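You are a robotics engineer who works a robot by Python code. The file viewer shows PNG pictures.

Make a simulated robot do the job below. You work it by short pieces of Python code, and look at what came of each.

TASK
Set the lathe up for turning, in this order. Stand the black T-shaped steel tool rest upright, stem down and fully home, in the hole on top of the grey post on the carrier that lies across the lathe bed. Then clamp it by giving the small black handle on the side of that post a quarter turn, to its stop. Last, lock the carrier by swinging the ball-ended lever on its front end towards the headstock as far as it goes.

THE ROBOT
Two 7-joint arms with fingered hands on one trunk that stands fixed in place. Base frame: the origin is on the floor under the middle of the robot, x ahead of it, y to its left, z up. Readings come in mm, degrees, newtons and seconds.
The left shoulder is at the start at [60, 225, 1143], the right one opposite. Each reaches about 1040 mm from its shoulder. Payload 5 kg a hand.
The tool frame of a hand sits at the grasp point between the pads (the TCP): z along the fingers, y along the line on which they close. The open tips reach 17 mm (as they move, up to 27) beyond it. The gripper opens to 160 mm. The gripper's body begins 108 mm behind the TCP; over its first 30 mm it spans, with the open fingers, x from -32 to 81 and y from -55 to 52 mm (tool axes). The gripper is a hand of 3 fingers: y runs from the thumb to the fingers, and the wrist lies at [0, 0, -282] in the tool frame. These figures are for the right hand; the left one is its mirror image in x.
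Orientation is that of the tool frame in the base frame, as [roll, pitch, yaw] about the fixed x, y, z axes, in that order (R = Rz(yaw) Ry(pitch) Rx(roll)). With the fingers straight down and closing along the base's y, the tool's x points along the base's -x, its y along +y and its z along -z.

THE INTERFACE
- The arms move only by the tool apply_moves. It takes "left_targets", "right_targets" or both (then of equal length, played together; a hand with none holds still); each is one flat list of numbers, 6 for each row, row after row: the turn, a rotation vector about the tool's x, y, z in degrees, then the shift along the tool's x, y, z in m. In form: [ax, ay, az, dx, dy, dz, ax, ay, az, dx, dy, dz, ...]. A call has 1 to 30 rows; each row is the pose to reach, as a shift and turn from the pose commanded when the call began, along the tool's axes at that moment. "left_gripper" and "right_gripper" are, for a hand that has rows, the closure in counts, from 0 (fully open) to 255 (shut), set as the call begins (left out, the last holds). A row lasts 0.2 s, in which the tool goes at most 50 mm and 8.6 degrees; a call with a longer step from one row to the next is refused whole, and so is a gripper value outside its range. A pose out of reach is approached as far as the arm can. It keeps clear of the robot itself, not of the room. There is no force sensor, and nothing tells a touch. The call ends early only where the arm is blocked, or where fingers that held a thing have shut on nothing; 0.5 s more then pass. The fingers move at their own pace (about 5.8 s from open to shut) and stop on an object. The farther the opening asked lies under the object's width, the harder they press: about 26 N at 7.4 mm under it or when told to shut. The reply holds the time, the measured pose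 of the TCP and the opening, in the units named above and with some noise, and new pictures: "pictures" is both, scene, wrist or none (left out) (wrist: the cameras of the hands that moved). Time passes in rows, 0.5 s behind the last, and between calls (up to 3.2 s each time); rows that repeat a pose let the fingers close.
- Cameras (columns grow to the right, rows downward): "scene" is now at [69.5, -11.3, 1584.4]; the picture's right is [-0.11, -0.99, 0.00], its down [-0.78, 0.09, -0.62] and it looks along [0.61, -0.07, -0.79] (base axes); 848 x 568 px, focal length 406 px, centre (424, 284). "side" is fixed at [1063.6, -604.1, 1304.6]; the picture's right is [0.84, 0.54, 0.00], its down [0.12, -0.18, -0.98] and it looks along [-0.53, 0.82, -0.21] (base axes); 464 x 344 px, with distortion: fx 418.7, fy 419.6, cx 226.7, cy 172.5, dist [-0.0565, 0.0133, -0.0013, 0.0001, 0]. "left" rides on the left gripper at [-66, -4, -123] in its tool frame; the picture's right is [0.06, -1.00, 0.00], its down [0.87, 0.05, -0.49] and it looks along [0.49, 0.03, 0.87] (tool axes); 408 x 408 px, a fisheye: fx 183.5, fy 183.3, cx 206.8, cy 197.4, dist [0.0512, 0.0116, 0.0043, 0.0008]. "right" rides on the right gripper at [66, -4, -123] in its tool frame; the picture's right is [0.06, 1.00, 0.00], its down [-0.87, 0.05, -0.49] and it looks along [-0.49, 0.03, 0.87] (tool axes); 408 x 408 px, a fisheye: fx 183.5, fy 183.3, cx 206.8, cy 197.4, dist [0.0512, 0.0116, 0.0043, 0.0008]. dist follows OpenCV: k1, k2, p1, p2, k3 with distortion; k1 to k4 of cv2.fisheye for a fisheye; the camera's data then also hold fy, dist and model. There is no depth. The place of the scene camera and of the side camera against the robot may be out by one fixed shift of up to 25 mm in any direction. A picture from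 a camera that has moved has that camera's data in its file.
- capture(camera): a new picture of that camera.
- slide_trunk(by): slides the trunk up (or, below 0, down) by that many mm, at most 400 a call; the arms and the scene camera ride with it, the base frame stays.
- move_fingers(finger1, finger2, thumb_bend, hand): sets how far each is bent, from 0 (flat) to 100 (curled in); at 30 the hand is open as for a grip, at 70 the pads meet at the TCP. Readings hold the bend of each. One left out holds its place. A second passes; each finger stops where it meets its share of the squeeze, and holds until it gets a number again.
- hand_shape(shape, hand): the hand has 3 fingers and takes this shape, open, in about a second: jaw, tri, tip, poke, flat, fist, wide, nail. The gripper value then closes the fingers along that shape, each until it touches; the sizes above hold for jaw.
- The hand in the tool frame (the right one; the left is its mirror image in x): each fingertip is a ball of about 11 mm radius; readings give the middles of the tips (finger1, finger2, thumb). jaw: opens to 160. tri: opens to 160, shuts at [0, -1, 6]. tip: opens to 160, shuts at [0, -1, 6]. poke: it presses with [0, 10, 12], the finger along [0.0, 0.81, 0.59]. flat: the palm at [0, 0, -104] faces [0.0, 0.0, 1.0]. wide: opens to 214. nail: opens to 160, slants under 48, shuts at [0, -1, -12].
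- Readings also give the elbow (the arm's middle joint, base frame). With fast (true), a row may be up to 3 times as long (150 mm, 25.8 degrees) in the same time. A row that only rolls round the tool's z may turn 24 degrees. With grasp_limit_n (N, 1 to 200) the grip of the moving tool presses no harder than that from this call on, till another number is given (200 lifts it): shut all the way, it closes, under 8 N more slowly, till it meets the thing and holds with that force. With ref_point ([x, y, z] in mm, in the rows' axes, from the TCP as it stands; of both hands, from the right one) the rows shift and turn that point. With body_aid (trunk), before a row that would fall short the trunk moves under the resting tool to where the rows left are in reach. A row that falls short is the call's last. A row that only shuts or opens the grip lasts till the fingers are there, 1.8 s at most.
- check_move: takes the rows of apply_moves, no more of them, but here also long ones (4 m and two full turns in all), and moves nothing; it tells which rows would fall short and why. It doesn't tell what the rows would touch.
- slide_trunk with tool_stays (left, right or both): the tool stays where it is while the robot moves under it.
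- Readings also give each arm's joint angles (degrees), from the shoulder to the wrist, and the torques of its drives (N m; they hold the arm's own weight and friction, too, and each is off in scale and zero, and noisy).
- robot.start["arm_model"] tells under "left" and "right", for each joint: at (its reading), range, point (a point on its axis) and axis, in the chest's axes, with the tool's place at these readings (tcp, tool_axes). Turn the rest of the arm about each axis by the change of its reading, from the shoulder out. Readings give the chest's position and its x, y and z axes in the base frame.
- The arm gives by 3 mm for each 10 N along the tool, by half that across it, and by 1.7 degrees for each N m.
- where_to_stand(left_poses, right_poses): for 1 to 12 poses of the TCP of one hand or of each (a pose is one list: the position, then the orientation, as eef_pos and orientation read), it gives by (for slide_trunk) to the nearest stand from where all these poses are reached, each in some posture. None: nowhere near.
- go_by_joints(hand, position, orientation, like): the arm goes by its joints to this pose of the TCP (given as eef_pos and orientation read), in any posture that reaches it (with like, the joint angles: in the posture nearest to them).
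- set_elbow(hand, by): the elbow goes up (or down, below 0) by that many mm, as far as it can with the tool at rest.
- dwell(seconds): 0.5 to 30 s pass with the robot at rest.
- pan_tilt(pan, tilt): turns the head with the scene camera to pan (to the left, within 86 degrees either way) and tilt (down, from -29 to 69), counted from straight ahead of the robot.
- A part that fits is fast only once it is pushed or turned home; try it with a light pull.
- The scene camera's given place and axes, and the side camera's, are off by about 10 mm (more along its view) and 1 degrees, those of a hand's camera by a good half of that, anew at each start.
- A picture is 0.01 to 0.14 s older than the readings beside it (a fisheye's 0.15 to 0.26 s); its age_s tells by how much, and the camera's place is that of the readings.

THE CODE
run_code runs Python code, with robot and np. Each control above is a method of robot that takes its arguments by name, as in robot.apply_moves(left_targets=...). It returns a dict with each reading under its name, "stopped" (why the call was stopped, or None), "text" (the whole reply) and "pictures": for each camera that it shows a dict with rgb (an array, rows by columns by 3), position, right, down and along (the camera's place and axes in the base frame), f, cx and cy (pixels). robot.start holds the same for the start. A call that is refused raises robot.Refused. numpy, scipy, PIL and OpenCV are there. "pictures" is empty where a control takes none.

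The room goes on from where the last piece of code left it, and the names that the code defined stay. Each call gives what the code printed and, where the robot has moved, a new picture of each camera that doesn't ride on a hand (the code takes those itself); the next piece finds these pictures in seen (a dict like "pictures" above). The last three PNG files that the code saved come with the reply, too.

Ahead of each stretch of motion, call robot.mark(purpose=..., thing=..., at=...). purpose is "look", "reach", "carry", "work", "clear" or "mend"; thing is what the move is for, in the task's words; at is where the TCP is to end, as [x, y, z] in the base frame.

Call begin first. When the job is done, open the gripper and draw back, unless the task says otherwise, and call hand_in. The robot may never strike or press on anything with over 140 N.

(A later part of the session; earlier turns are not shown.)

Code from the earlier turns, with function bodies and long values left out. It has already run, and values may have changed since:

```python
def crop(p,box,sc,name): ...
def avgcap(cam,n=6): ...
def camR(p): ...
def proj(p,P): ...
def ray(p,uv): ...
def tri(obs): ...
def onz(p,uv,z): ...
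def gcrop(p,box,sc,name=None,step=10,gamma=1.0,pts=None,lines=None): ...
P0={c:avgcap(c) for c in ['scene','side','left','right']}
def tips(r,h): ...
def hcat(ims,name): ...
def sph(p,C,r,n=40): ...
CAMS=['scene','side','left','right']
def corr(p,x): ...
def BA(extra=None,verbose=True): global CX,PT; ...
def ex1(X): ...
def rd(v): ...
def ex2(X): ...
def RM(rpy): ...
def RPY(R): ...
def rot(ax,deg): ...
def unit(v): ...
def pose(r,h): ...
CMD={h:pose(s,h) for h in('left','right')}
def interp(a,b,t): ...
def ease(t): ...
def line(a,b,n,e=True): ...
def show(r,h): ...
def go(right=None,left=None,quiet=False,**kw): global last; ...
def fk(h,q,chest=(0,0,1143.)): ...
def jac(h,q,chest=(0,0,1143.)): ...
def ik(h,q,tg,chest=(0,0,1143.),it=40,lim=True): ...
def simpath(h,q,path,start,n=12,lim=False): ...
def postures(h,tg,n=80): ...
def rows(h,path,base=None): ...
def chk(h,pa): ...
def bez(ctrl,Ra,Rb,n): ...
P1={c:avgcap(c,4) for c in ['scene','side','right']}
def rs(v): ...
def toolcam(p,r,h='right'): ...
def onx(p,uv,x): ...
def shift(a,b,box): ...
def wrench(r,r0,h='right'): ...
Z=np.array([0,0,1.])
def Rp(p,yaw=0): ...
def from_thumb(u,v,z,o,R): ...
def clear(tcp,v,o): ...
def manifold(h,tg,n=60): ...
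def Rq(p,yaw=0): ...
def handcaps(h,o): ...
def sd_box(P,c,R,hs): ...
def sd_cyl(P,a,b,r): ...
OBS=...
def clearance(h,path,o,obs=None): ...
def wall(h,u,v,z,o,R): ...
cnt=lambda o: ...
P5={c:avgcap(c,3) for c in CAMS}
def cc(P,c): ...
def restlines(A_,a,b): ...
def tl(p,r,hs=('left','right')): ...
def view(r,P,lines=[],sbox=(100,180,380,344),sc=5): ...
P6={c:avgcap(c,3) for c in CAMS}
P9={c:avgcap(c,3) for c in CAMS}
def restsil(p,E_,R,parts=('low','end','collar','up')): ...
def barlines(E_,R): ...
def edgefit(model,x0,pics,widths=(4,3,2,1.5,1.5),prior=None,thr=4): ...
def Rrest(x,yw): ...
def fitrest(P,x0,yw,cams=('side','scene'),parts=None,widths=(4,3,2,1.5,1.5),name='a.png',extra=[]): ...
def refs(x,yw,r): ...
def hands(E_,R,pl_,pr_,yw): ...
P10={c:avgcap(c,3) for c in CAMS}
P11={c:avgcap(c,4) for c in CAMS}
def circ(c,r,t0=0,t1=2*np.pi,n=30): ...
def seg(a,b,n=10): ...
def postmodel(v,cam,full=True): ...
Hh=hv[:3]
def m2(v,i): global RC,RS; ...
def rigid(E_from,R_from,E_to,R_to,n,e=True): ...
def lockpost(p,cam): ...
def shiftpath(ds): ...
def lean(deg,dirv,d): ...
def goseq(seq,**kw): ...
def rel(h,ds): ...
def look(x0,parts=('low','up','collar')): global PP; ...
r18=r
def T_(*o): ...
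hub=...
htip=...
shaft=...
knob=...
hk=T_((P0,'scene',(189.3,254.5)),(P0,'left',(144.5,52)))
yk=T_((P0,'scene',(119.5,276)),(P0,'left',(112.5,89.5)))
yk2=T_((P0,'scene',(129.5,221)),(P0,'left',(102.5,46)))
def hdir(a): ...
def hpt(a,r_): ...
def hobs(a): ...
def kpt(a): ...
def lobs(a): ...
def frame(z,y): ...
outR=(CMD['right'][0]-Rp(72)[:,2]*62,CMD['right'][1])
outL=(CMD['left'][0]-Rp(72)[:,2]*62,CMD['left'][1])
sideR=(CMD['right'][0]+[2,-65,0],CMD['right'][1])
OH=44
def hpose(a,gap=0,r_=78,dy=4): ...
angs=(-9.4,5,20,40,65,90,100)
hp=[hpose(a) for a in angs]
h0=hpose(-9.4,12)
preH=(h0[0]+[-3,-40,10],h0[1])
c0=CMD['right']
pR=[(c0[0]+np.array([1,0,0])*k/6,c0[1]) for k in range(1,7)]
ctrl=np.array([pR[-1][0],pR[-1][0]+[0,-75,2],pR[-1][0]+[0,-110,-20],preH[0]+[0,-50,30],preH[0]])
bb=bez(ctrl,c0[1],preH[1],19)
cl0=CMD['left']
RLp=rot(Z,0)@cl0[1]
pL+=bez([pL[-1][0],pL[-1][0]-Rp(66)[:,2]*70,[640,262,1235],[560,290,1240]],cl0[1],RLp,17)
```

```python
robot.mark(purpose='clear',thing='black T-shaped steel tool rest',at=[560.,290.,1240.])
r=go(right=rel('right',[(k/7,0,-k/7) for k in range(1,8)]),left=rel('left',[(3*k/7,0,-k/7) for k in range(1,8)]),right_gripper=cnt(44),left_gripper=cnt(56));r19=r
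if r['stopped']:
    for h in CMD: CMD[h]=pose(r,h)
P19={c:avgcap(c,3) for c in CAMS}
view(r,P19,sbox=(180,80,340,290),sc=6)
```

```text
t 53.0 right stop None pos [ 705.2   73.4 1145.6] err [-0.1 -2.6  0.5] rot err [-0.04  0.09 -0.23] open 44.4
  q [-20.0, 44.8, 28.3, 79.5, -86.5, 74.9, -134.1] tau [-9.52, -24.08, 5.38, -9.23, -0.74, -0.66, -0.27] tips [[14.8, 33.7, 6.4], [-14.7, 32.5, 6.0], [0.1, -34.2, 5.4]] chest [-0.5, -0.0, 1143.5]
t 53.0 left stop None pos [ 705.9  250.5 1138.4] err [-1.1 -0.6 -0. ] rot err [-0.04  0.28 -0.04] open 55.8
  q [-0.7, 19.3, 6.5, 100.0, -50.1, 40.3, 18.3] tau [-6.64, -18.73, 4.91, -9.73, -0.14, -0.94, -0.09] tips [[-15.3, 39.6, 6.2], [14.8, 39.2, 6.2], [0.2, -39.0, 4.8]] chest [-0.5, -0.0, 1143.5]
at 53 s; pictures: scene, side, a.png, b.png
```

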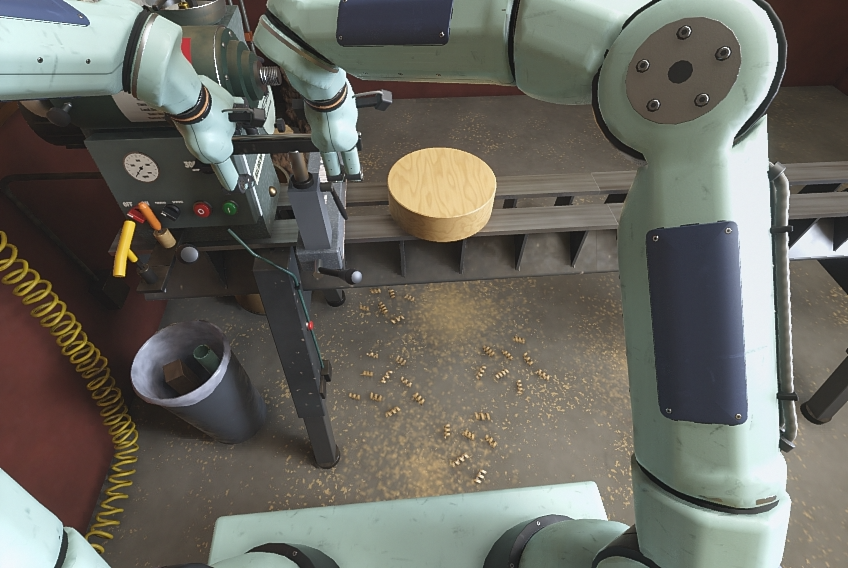

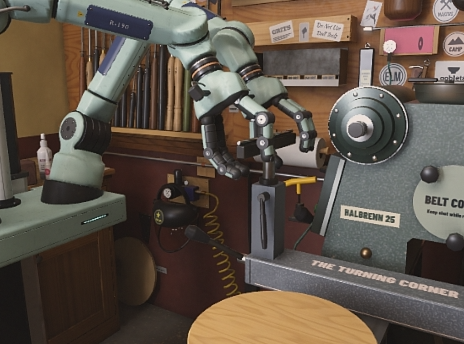

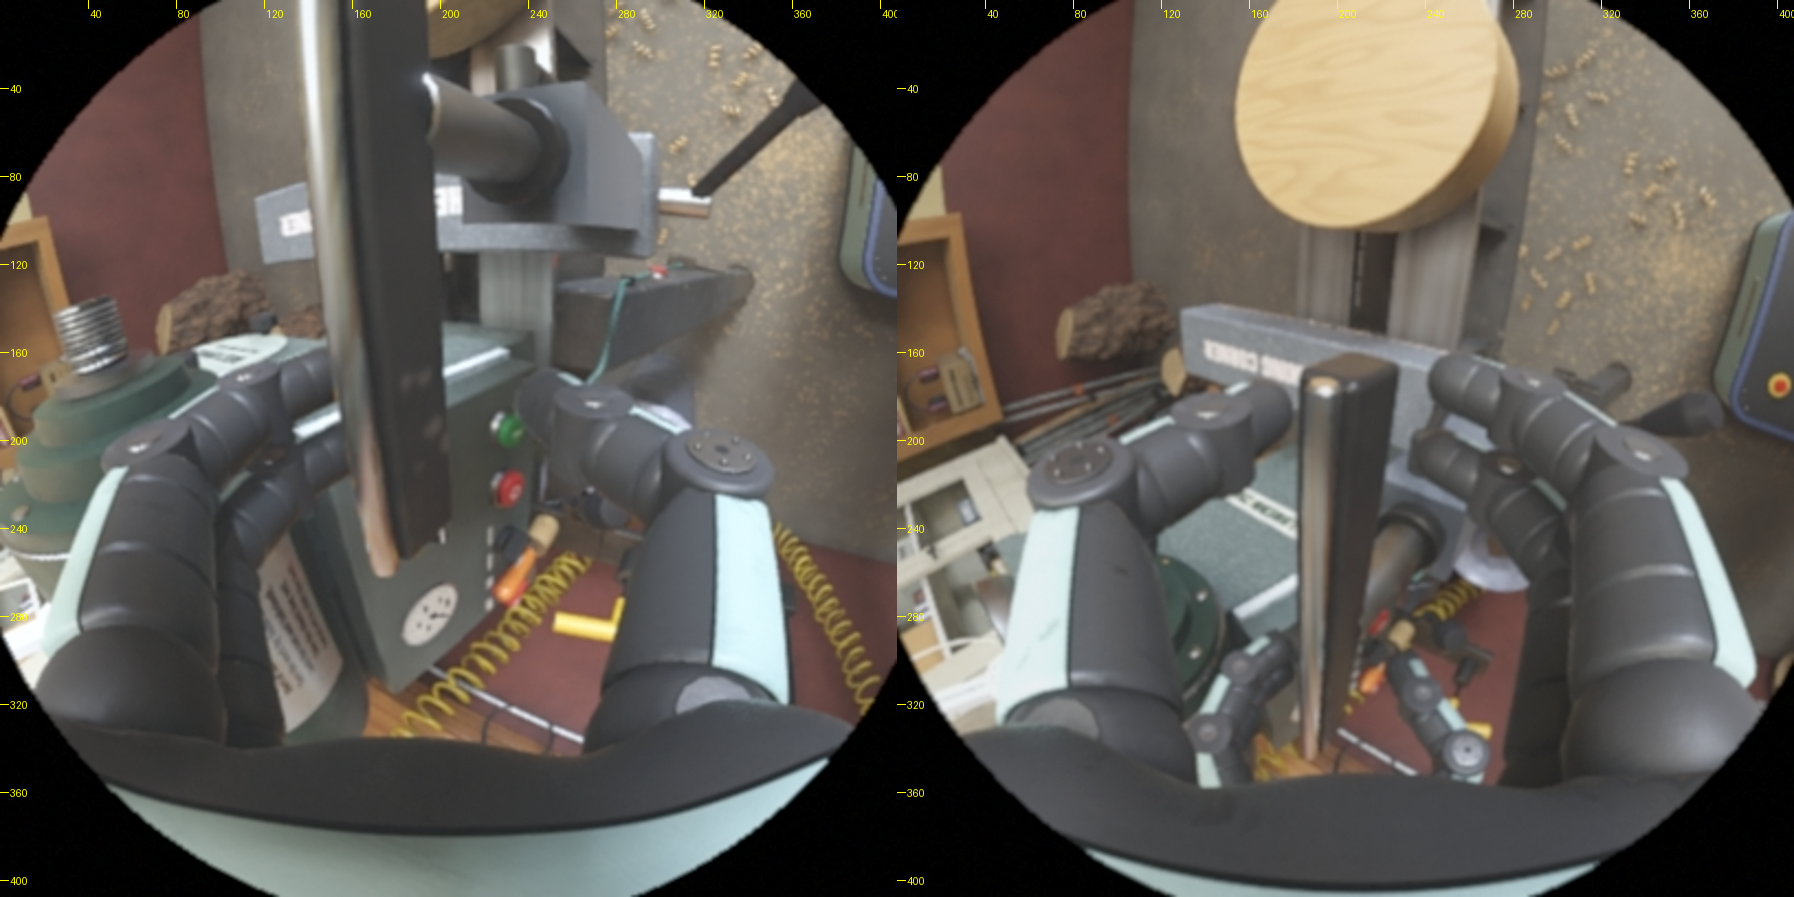

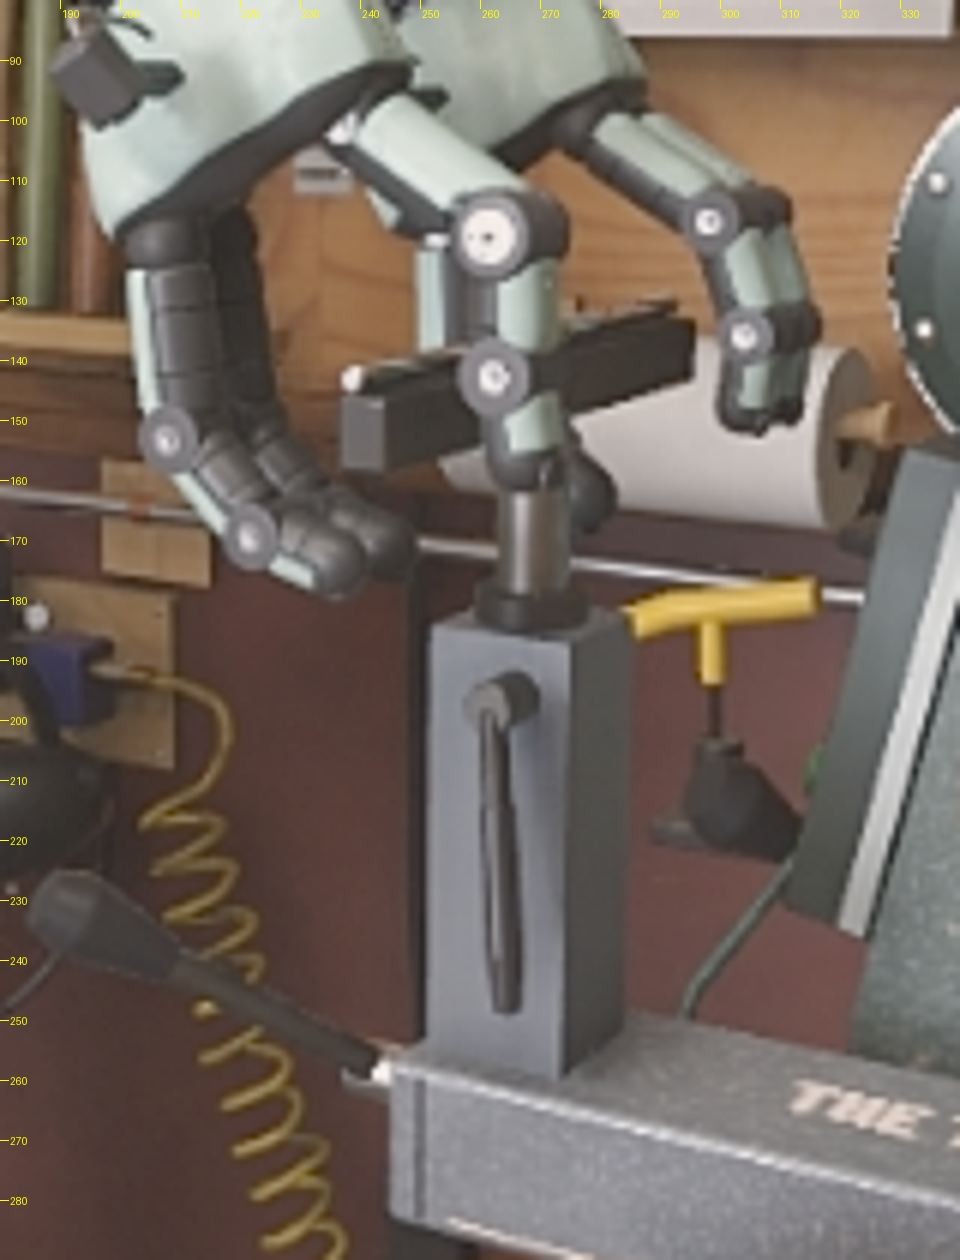

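```python
def hpose(a,gap=0,r_=78,dy=3.5):
    tang=hdir(a+90);th=hpt(a,r_)-tang*(18.3+gap)+[0,dy,0]
    t=(a+9.4)/100
    R=frame(np.array([.04,.91,-.41])*(1-t)+np.array([.20,.95,-.22])*t,hdir(90+4+70*t))
    return (th-R@[0,-(12+OH/2),5],R)
h0=hpose(-9.4,6);preH=(h0[0]+[4,-36,8],h0[1])
clearance('right',line(preH,h0,8),OH)
c0=CMD['right'];n=22
bb=bez([c0[0],c0[0]+[0,-80,2],c0[0]+[0,-110,-20],preH[0]+[0,-50,30],preH[0]],c0[1],preH[1],n)
pR=[(p,interp(c0,preH,ease(np.clip((i+1-3)/(n-3),0,1)))[1]) for i,(p,_) in enumerate(bb)]
cl0=CMD['left']
pL=bez([cl0[0],cl0[0]-Rp(88)[:,2]*70,[665,262,1245],[590,290,1250]],cl0[1],cl0[1],16);pL+=[pL[-1]]*(n-16)
clearance('right',pR,OH);clearance('left',pL,56)
robot.mark(purpose='reach',thing='small black handle on the side of the post',at=[float(x) for x in h0[0].round()])
r=go(right=pR,left=pL);r20=r
P20={c:avgcap(c,3) for c in CAMS}
HL=lambda a:[seg(hub,hpt(a,100))]
view(r,P20,HL(-9.4),sbox=(180,100,380,344),sc=5)
```

```text
right {'disc': (36.8, 0), 'post': (8.4, 7), 'carrier': (42.1, 7), 'handle': (6.2, 7), 'lever': (66.7, 7), 'stem': (70.3, 7), 'hub': (40.8, 3)}
right {'disc': (36.8, 21), 'post': (44.4, 21), 'carrier': (66.6, 21), 'handle': (24.4, 21), 'bar': (7.5, 0), 'stem': (46.6, 0), 'hub': (43.6, 0)}
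left {'post': (55.8, 0), 'head': (15.7, 0), 'cyl': (20.3, 1), 'bar': (10.3, 4), 'stem': (57.0, 0)}
t 58.4 right stop None pos [ 713.9   67.5 1009.4] err [ 0.9 -0.5  0.3] rot err [ 0.1   0.23 -0.07] open 44.4
  q [30.9, 79.8, 70.7, 76.2, -46.1, 55.5, -171.0] tau [-12.31, -26.57, 11.56, -0.38, 1.29, -0.36, -0.21] tips [[14.8, 33.7, 6.4], [-14.7, 32.5, 6.0], [0.1, -34.2, 5.4]] chest [1.1, -0.7, 1143.1]
t 58.4 left stop None pos [ 589.2  290.1 1248.5] err [-0.8  0.1 -1.5] rot err [-0.04  0.28 -0.04] open 56.1
  q [0.4, -1.4, 8.1, 106.7, -42.3, 53.9, 2.5] tau [-3.81, -11.37, 4.38, -10.45, -0.18, -0.88, -0.05] tips [[-15.3, 39.6, 6.2], [14.8, 39.2, 6.2], [0.2, -39.0, 4.8]] chest [1.1, -0.7, 1143.1]
at 58 s; pictures: scene, side, a.png, b.png
```

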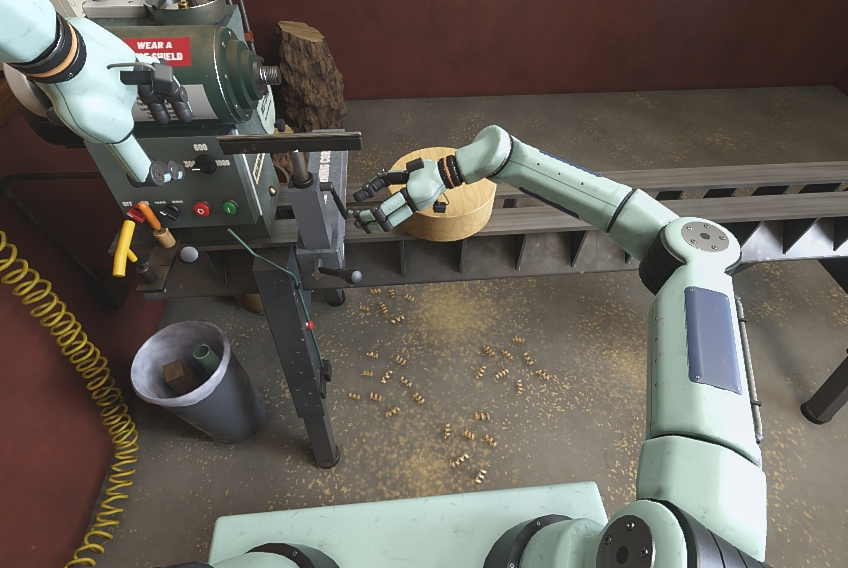

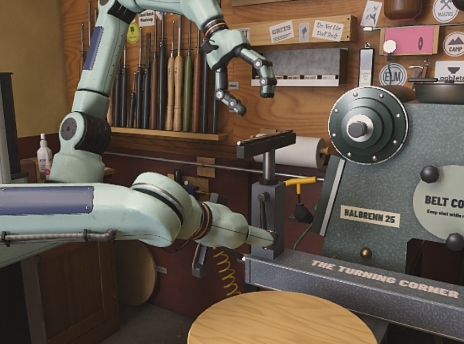

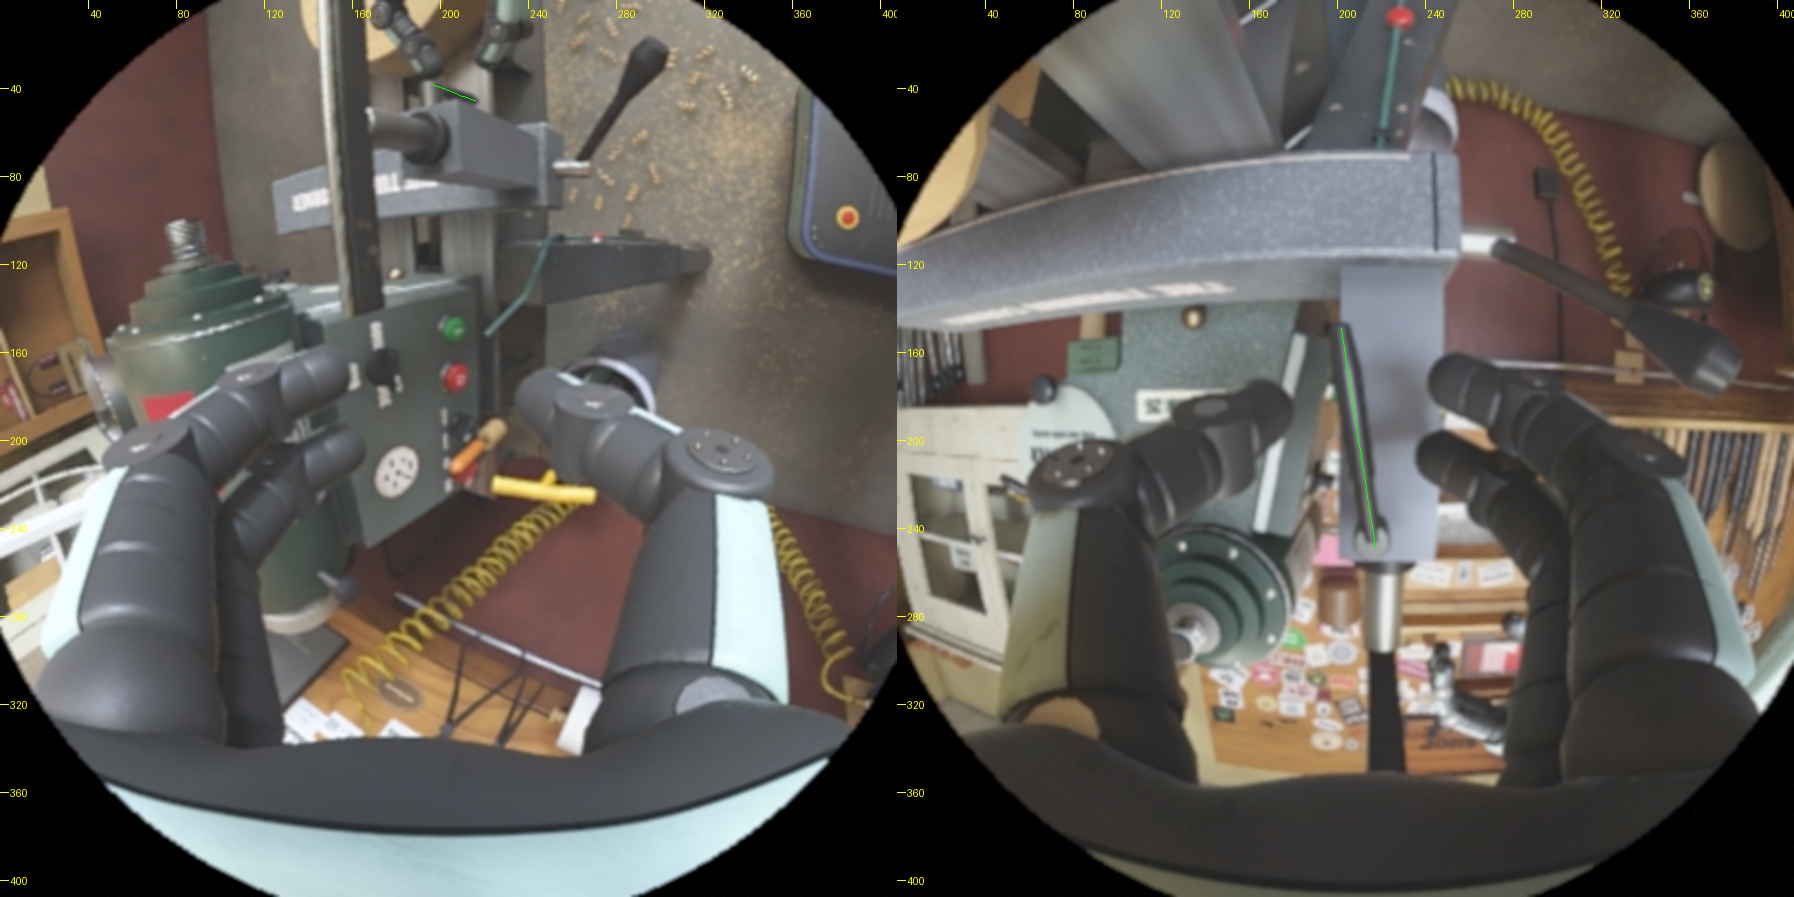

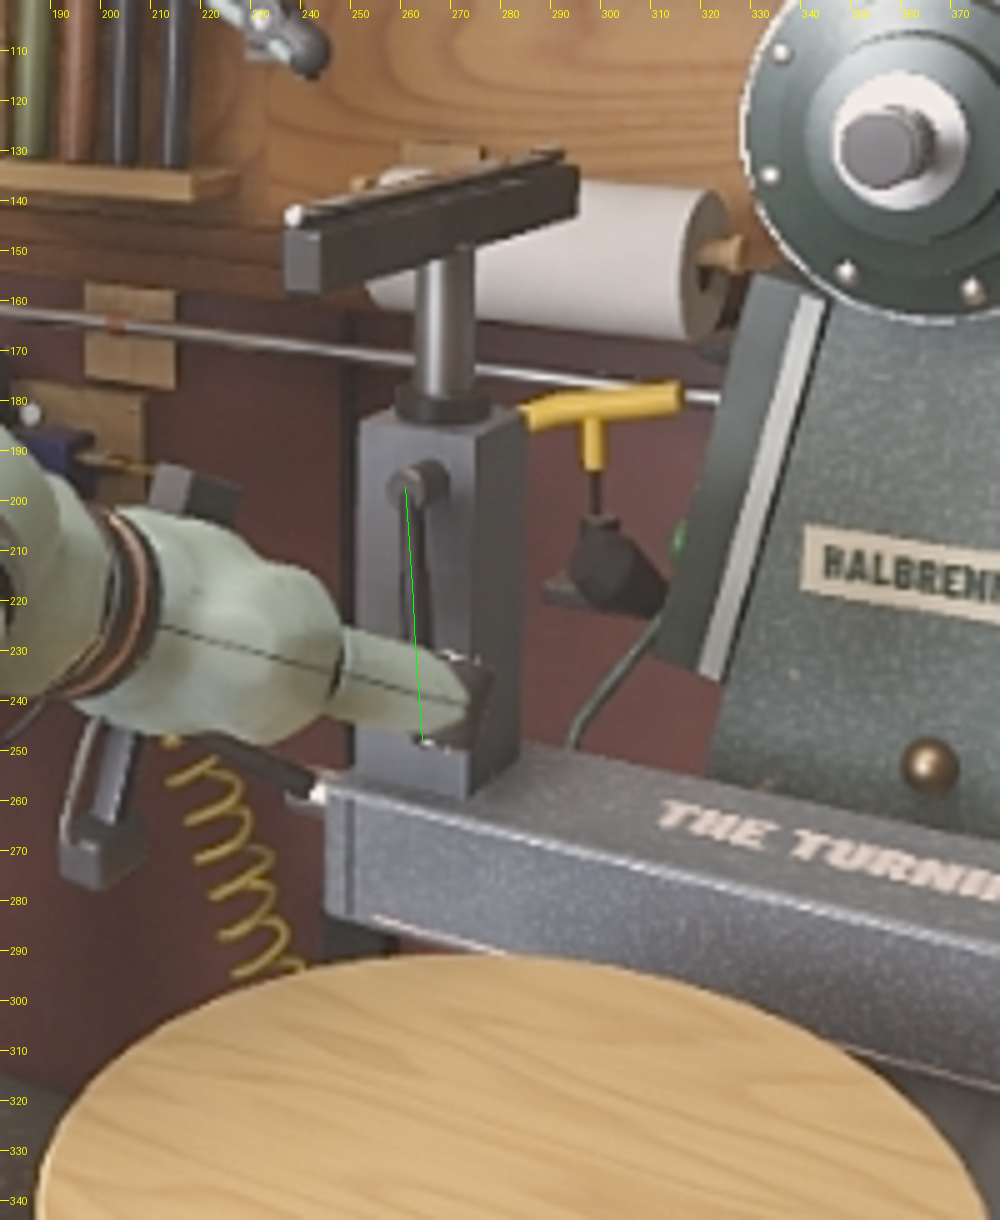

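```python
def hangle(P,a0,cams=('right',)):
    pics=[cc(P,c) for c in cams]
    def mod(v,i):
        L=[];d=unit(hpt(v[0],100)-hub)
        for sg in(1,-1):
            rr=np.linspace(14,62,14);c=np.array([hpt(v[0],k) for k in rr])+[v[1],0,v[2]]
            n_=unit(np.cross(d,c[7]-pics[i]['position']));L.append(c+sg*np.outer(np.interp(rr,[0,30,35,85],[4.7,4.7,6,6.2]),n_))
        return L
    v,e=edgefit(mod,[a0,0,0],pics,(4,3,2,1.5),prior=lambda v:v[1:]*.7);return v.round(1),round(e,2)
def hshow(a):
    global PP
    PP={c:avgcap(c,3) for c in CAMS};L=HL(a)
    hcat([gcrop(cc(PP,'right'),(110,110,310,300),4.5,gamma=.6,step=20,lines=L),gcrop(cc(PP,'scene'),(280,160,400,280),7,gamma=.7,lines=L)],'a.png')
    print('wrench',wrench(last,r20),'post shift',shift(P20['side'],PP['side'],(300,245,400,300)))
robot.mark(purpose='work',thing='small black handle on the side of the post',at=[float(x) for x in hpose(85)[0].round()])
pR=line(preH,h0,5)+[hpose(-9.4,2.5),hpose(-8.6),hpose(-7),hpose(-5.4)]
r=go(right=pR);r21=r
hshow(-5.4);print(hangle(PP,-7))
```

```text
t 60.5 right stop None pos [ 699.2  104.  1001. ] err [ 1.2 -0.8  1.6] rot err [ 0.29 -0.05  0.08] open 45.3
  q [29.2, 80.8, 69.3, 79.5, -45.4, 48.9, -164.8] tau [-12.15, -24.97, 10.79, 0.28, 1.16, 0.01, -0.19] tips [[14.8, 33.7, 6.4], [-14.7, 32.5, 6.0], [0.0, -35.0, 5.2]] chest [1.1, -0.9, 1143.1]
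wrench [ 0.92  0.03  2.54 -0.79  0.06 -0.2 ] post shift (array([ 0.01, -0.01]), 0.997)
(array([-8.8, -0.1, -2.8]), np.float64(0.46))
at 60 s; pictures: scene, side, a.png
```

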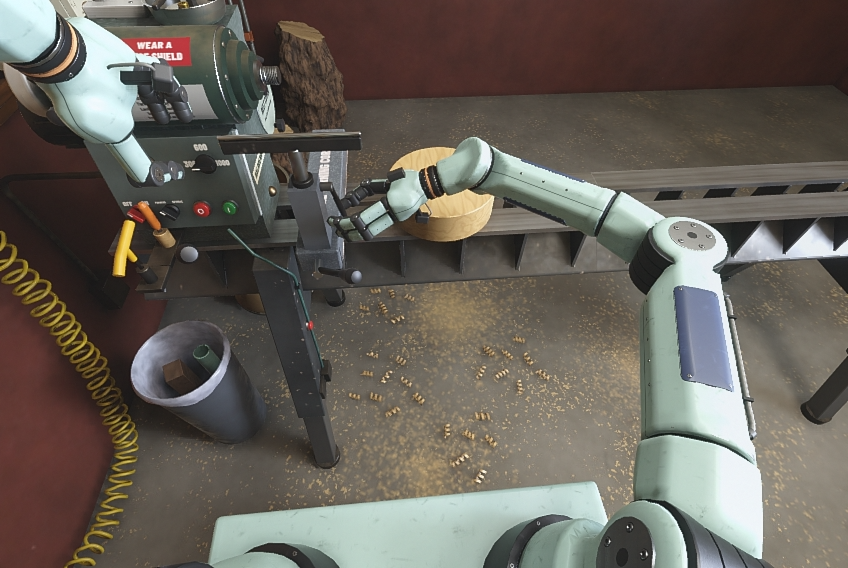

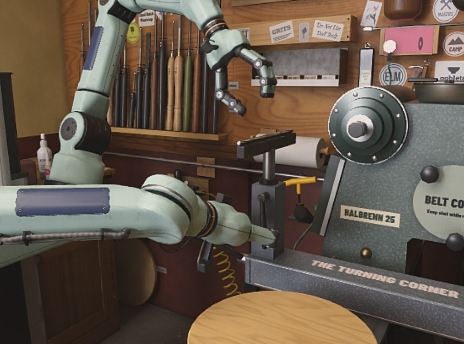

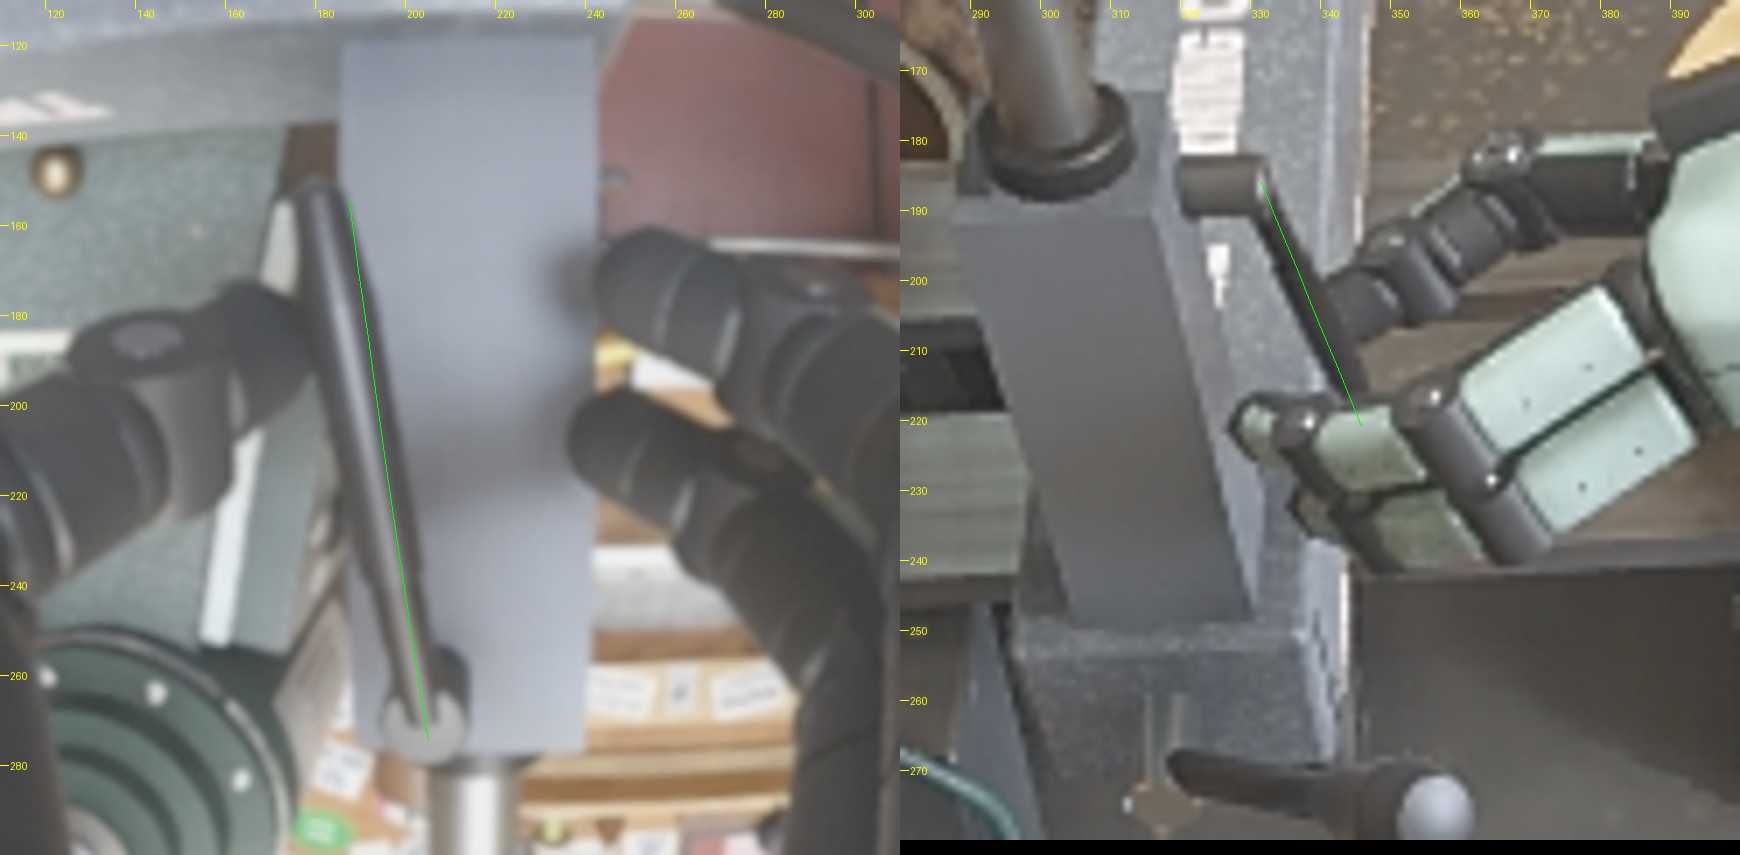

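```python
print(hangle(P20,-9,('side','scene')),hangle(PP,-8,('side','scene')))
r=go(right=[hpose(a) for a in(-4,-2.4,-.8)]);r22=r
hshow(-.8);print(hangle(PP,-4,('side','scene')))
```

```text
(array([-9.8,  1. , -5.4]), np.float64(0.63)) (array([-10.8,   1.2,  -9.1]), np.float64(0.93))
t 61.5 right stop None pos [694.8 103.9 999.6] err [ 2.8 -1.8  0.5] rot err [-0.15 -0.16 -0.05] open 45.4
  q [29.8, 80.2, 68.7, 81.6, -44.5, 46.3, -160.8] tau [-12.2, -23.34, 9.87, 3.0, 1.29, 1.2, -0.14] tips [[14.8, 33.7, 6.4], [-14.7, 32.5, 6.0], [0.0, -36.9, 6.1]] chest [1.4, -0.7, 1143.1]
wrench [ 8.35  1.82  4.21 -1.48  0.43  0.4 ] post shift (array([-0.03, -0.  ]), 0.996)
(array([-6.1,  1.8, -8.3]), np.float64(0.86))
at 62 s; pictures: scene, side, a.png
```

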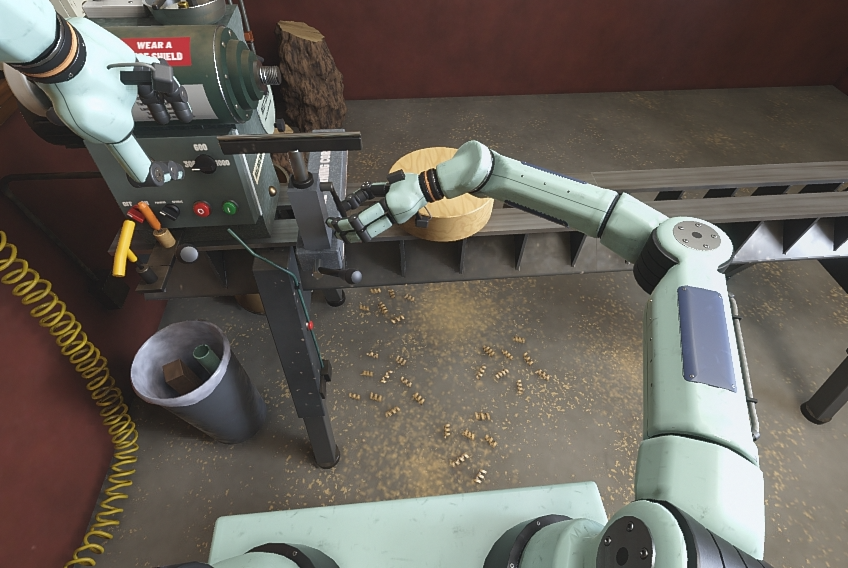

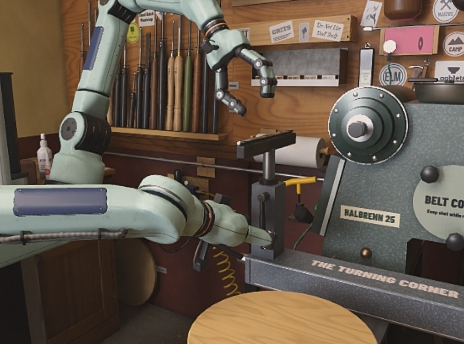

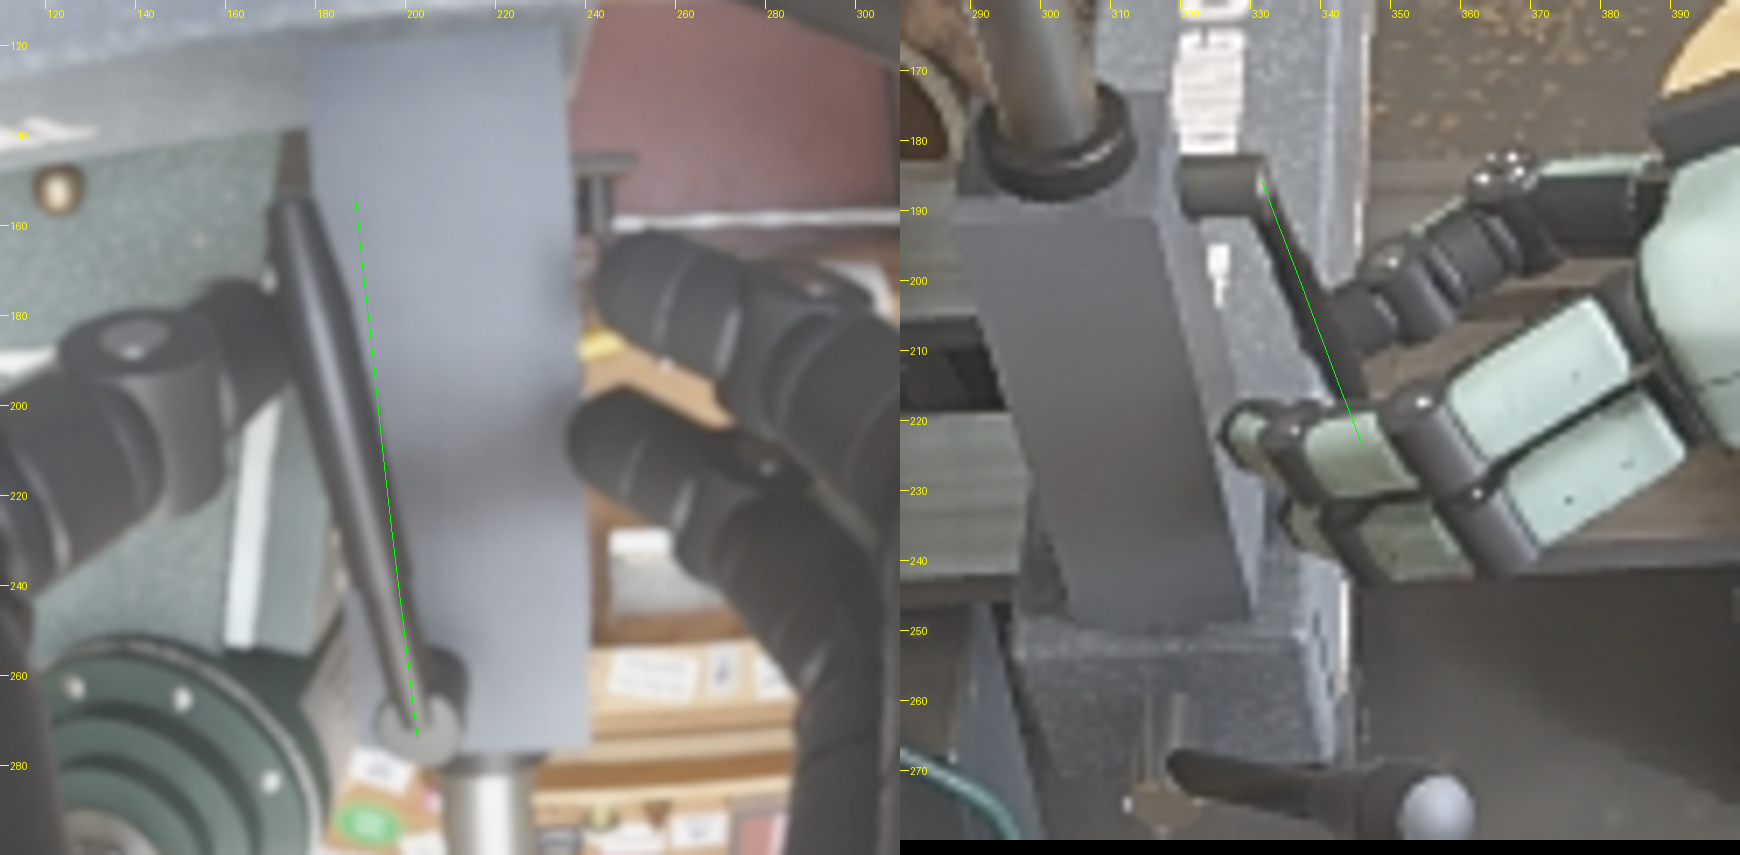

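```python
P22={c:avgcap(c,8) for c in CAMS}
hcat([gcrop(P['left'],(180,20,240,60),12,gamma=.6) for P in(P20,P22)],'a.png')
hcat([gcrop(P['side'],(245,185,290,250),12,gamma=.5) for P in(P20,P22)],'b.png')
hcat([gcrop(P['scene'],(315,175,360,225),12,gamma=.5) for P in(P20,P22)],'c.png')
print(shift(P20['side'],P22['side'],(256,212,269,226)))
p=cc(P22,'right')
def ony(p,uv,y):
    d=ray(p,uv);return p['position']+d*(y-p['position'][1])/d[1]
a_,b_=ony(p,(175.5,155.5),100.1),ony(p,(202.8,272),112.9);print(a_,b_,np.degrees(np.arctan2(a_[0]-b_[0],b_[2]-a_[2])))
```

```text
(array([-0.59, -1.11]), 0.976)
[717.79734472 100.1        971.12399244] [ 706.22341595  112.9        1068.35005923] 6.788624190583156
at 62 s; pictures: a.png, b.png, c.png
```

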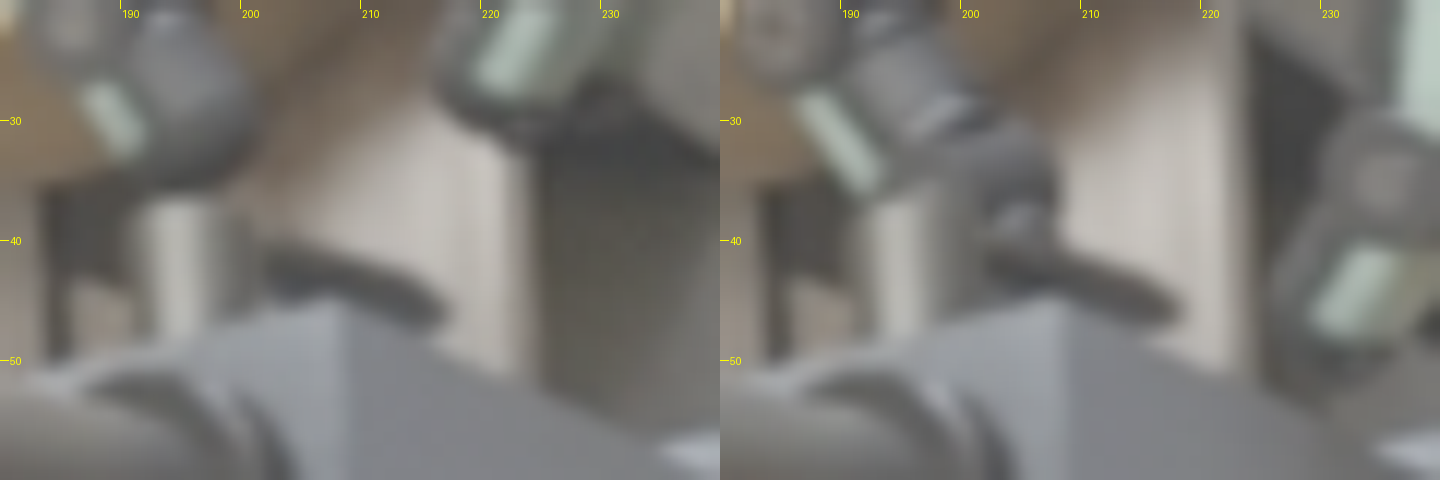

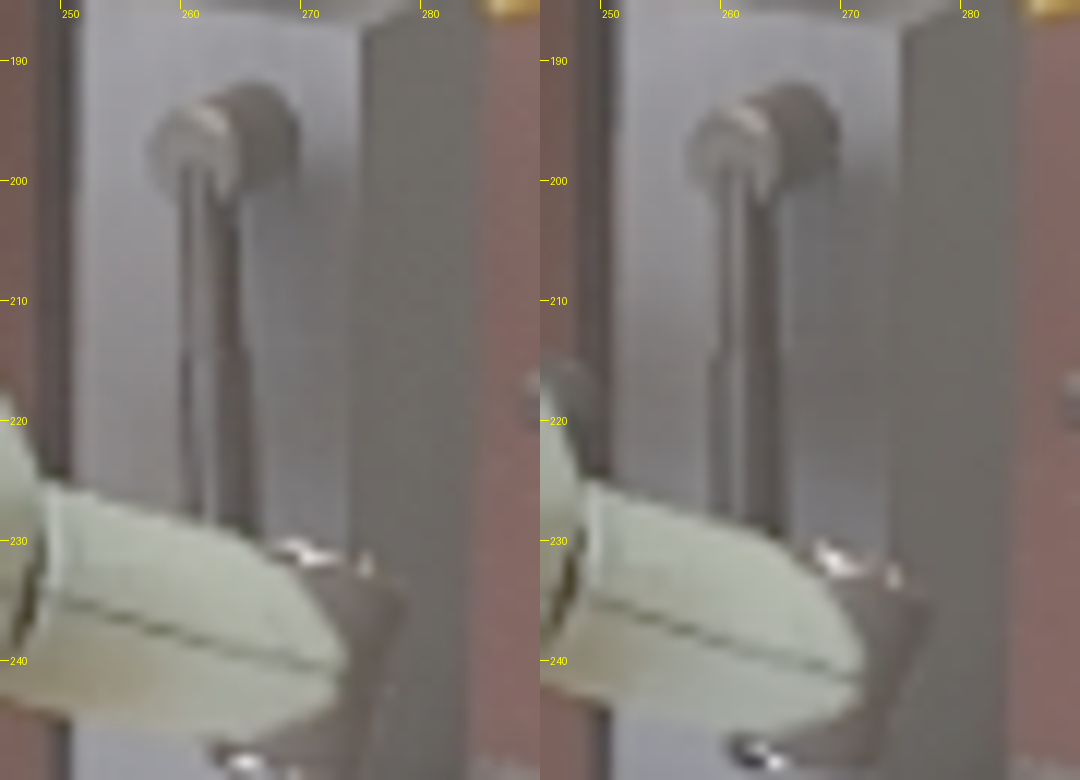

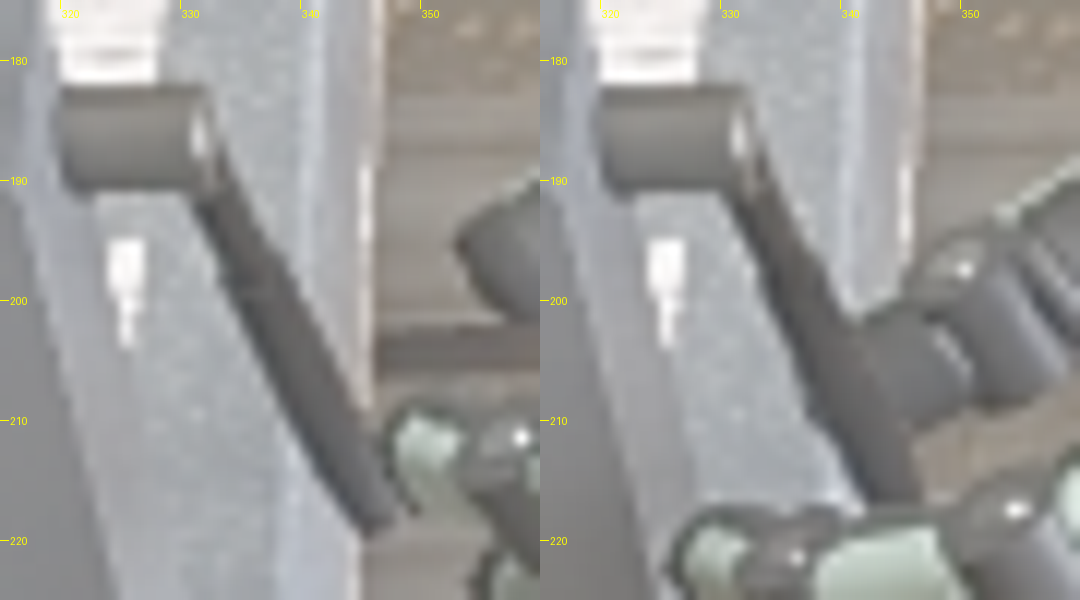

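```python
def hcol(P):
    g=P['side']['rgb'][216:227,254:272].astype(float).mean((0,2));return g
r=go(right=[hpose(a) for a in(.7,2.2)]);r23=r
hshow(2.2);P23={c:avgcap(c,8) for c in CAMS}
hcat([gcrop(P['left'],(180,20,240,60),9,gamma=.6) for P in(P20,P22,P23)],'c.png')
hcat([gcrop(P['side'],(245,185,290,250),10,gamma=.5) for P in(P20,P22,P23)],'b.png')
for P in(P20,P22,P23): print(hcol(P).round())
```

```text
t 62.6 right stop None pos [693.  105.8 997.8] err [ 4.9 -0.4 -1.4] rot err [-0.07 -0.04 -0.02] open 44.1
  q [30.3, 80.1, 68.5, 82.9, -43.8, 44.9, -158.5] tau [-12.5, -23.76, 11.76, 2.21, 1.55, 1.24, -0.27] tips [[14.8, 33.7, 6.4], [-14.7, 32.5, 6.0], [0.2, -33.6, 6.0]] chest [1.5, -0.6, 1143.1]
wrench [ 3.51  2.23  2.59 -2.27  0.06 -1.31] post shift (array([-0.07, -0.01]), 0.996)
[73. 72. 70. 70. 70. 67. 42. 52. 58. 36. 31. 30. 46. 57. 55. 54. 54. 53.]
[57. 58. 60. 62. 64. 43. 43. 58. 35. 31. 27. 40. 50. 49. 48. 48. 47. 47.]
[59. 60. 63. 52. 32. 56. 41. 31. 28. 35. 58. 52. 49. 50. 50. 48. 47. 48.]
at 63 s; pictures: scene, side, a.png, c.png, b.png
```

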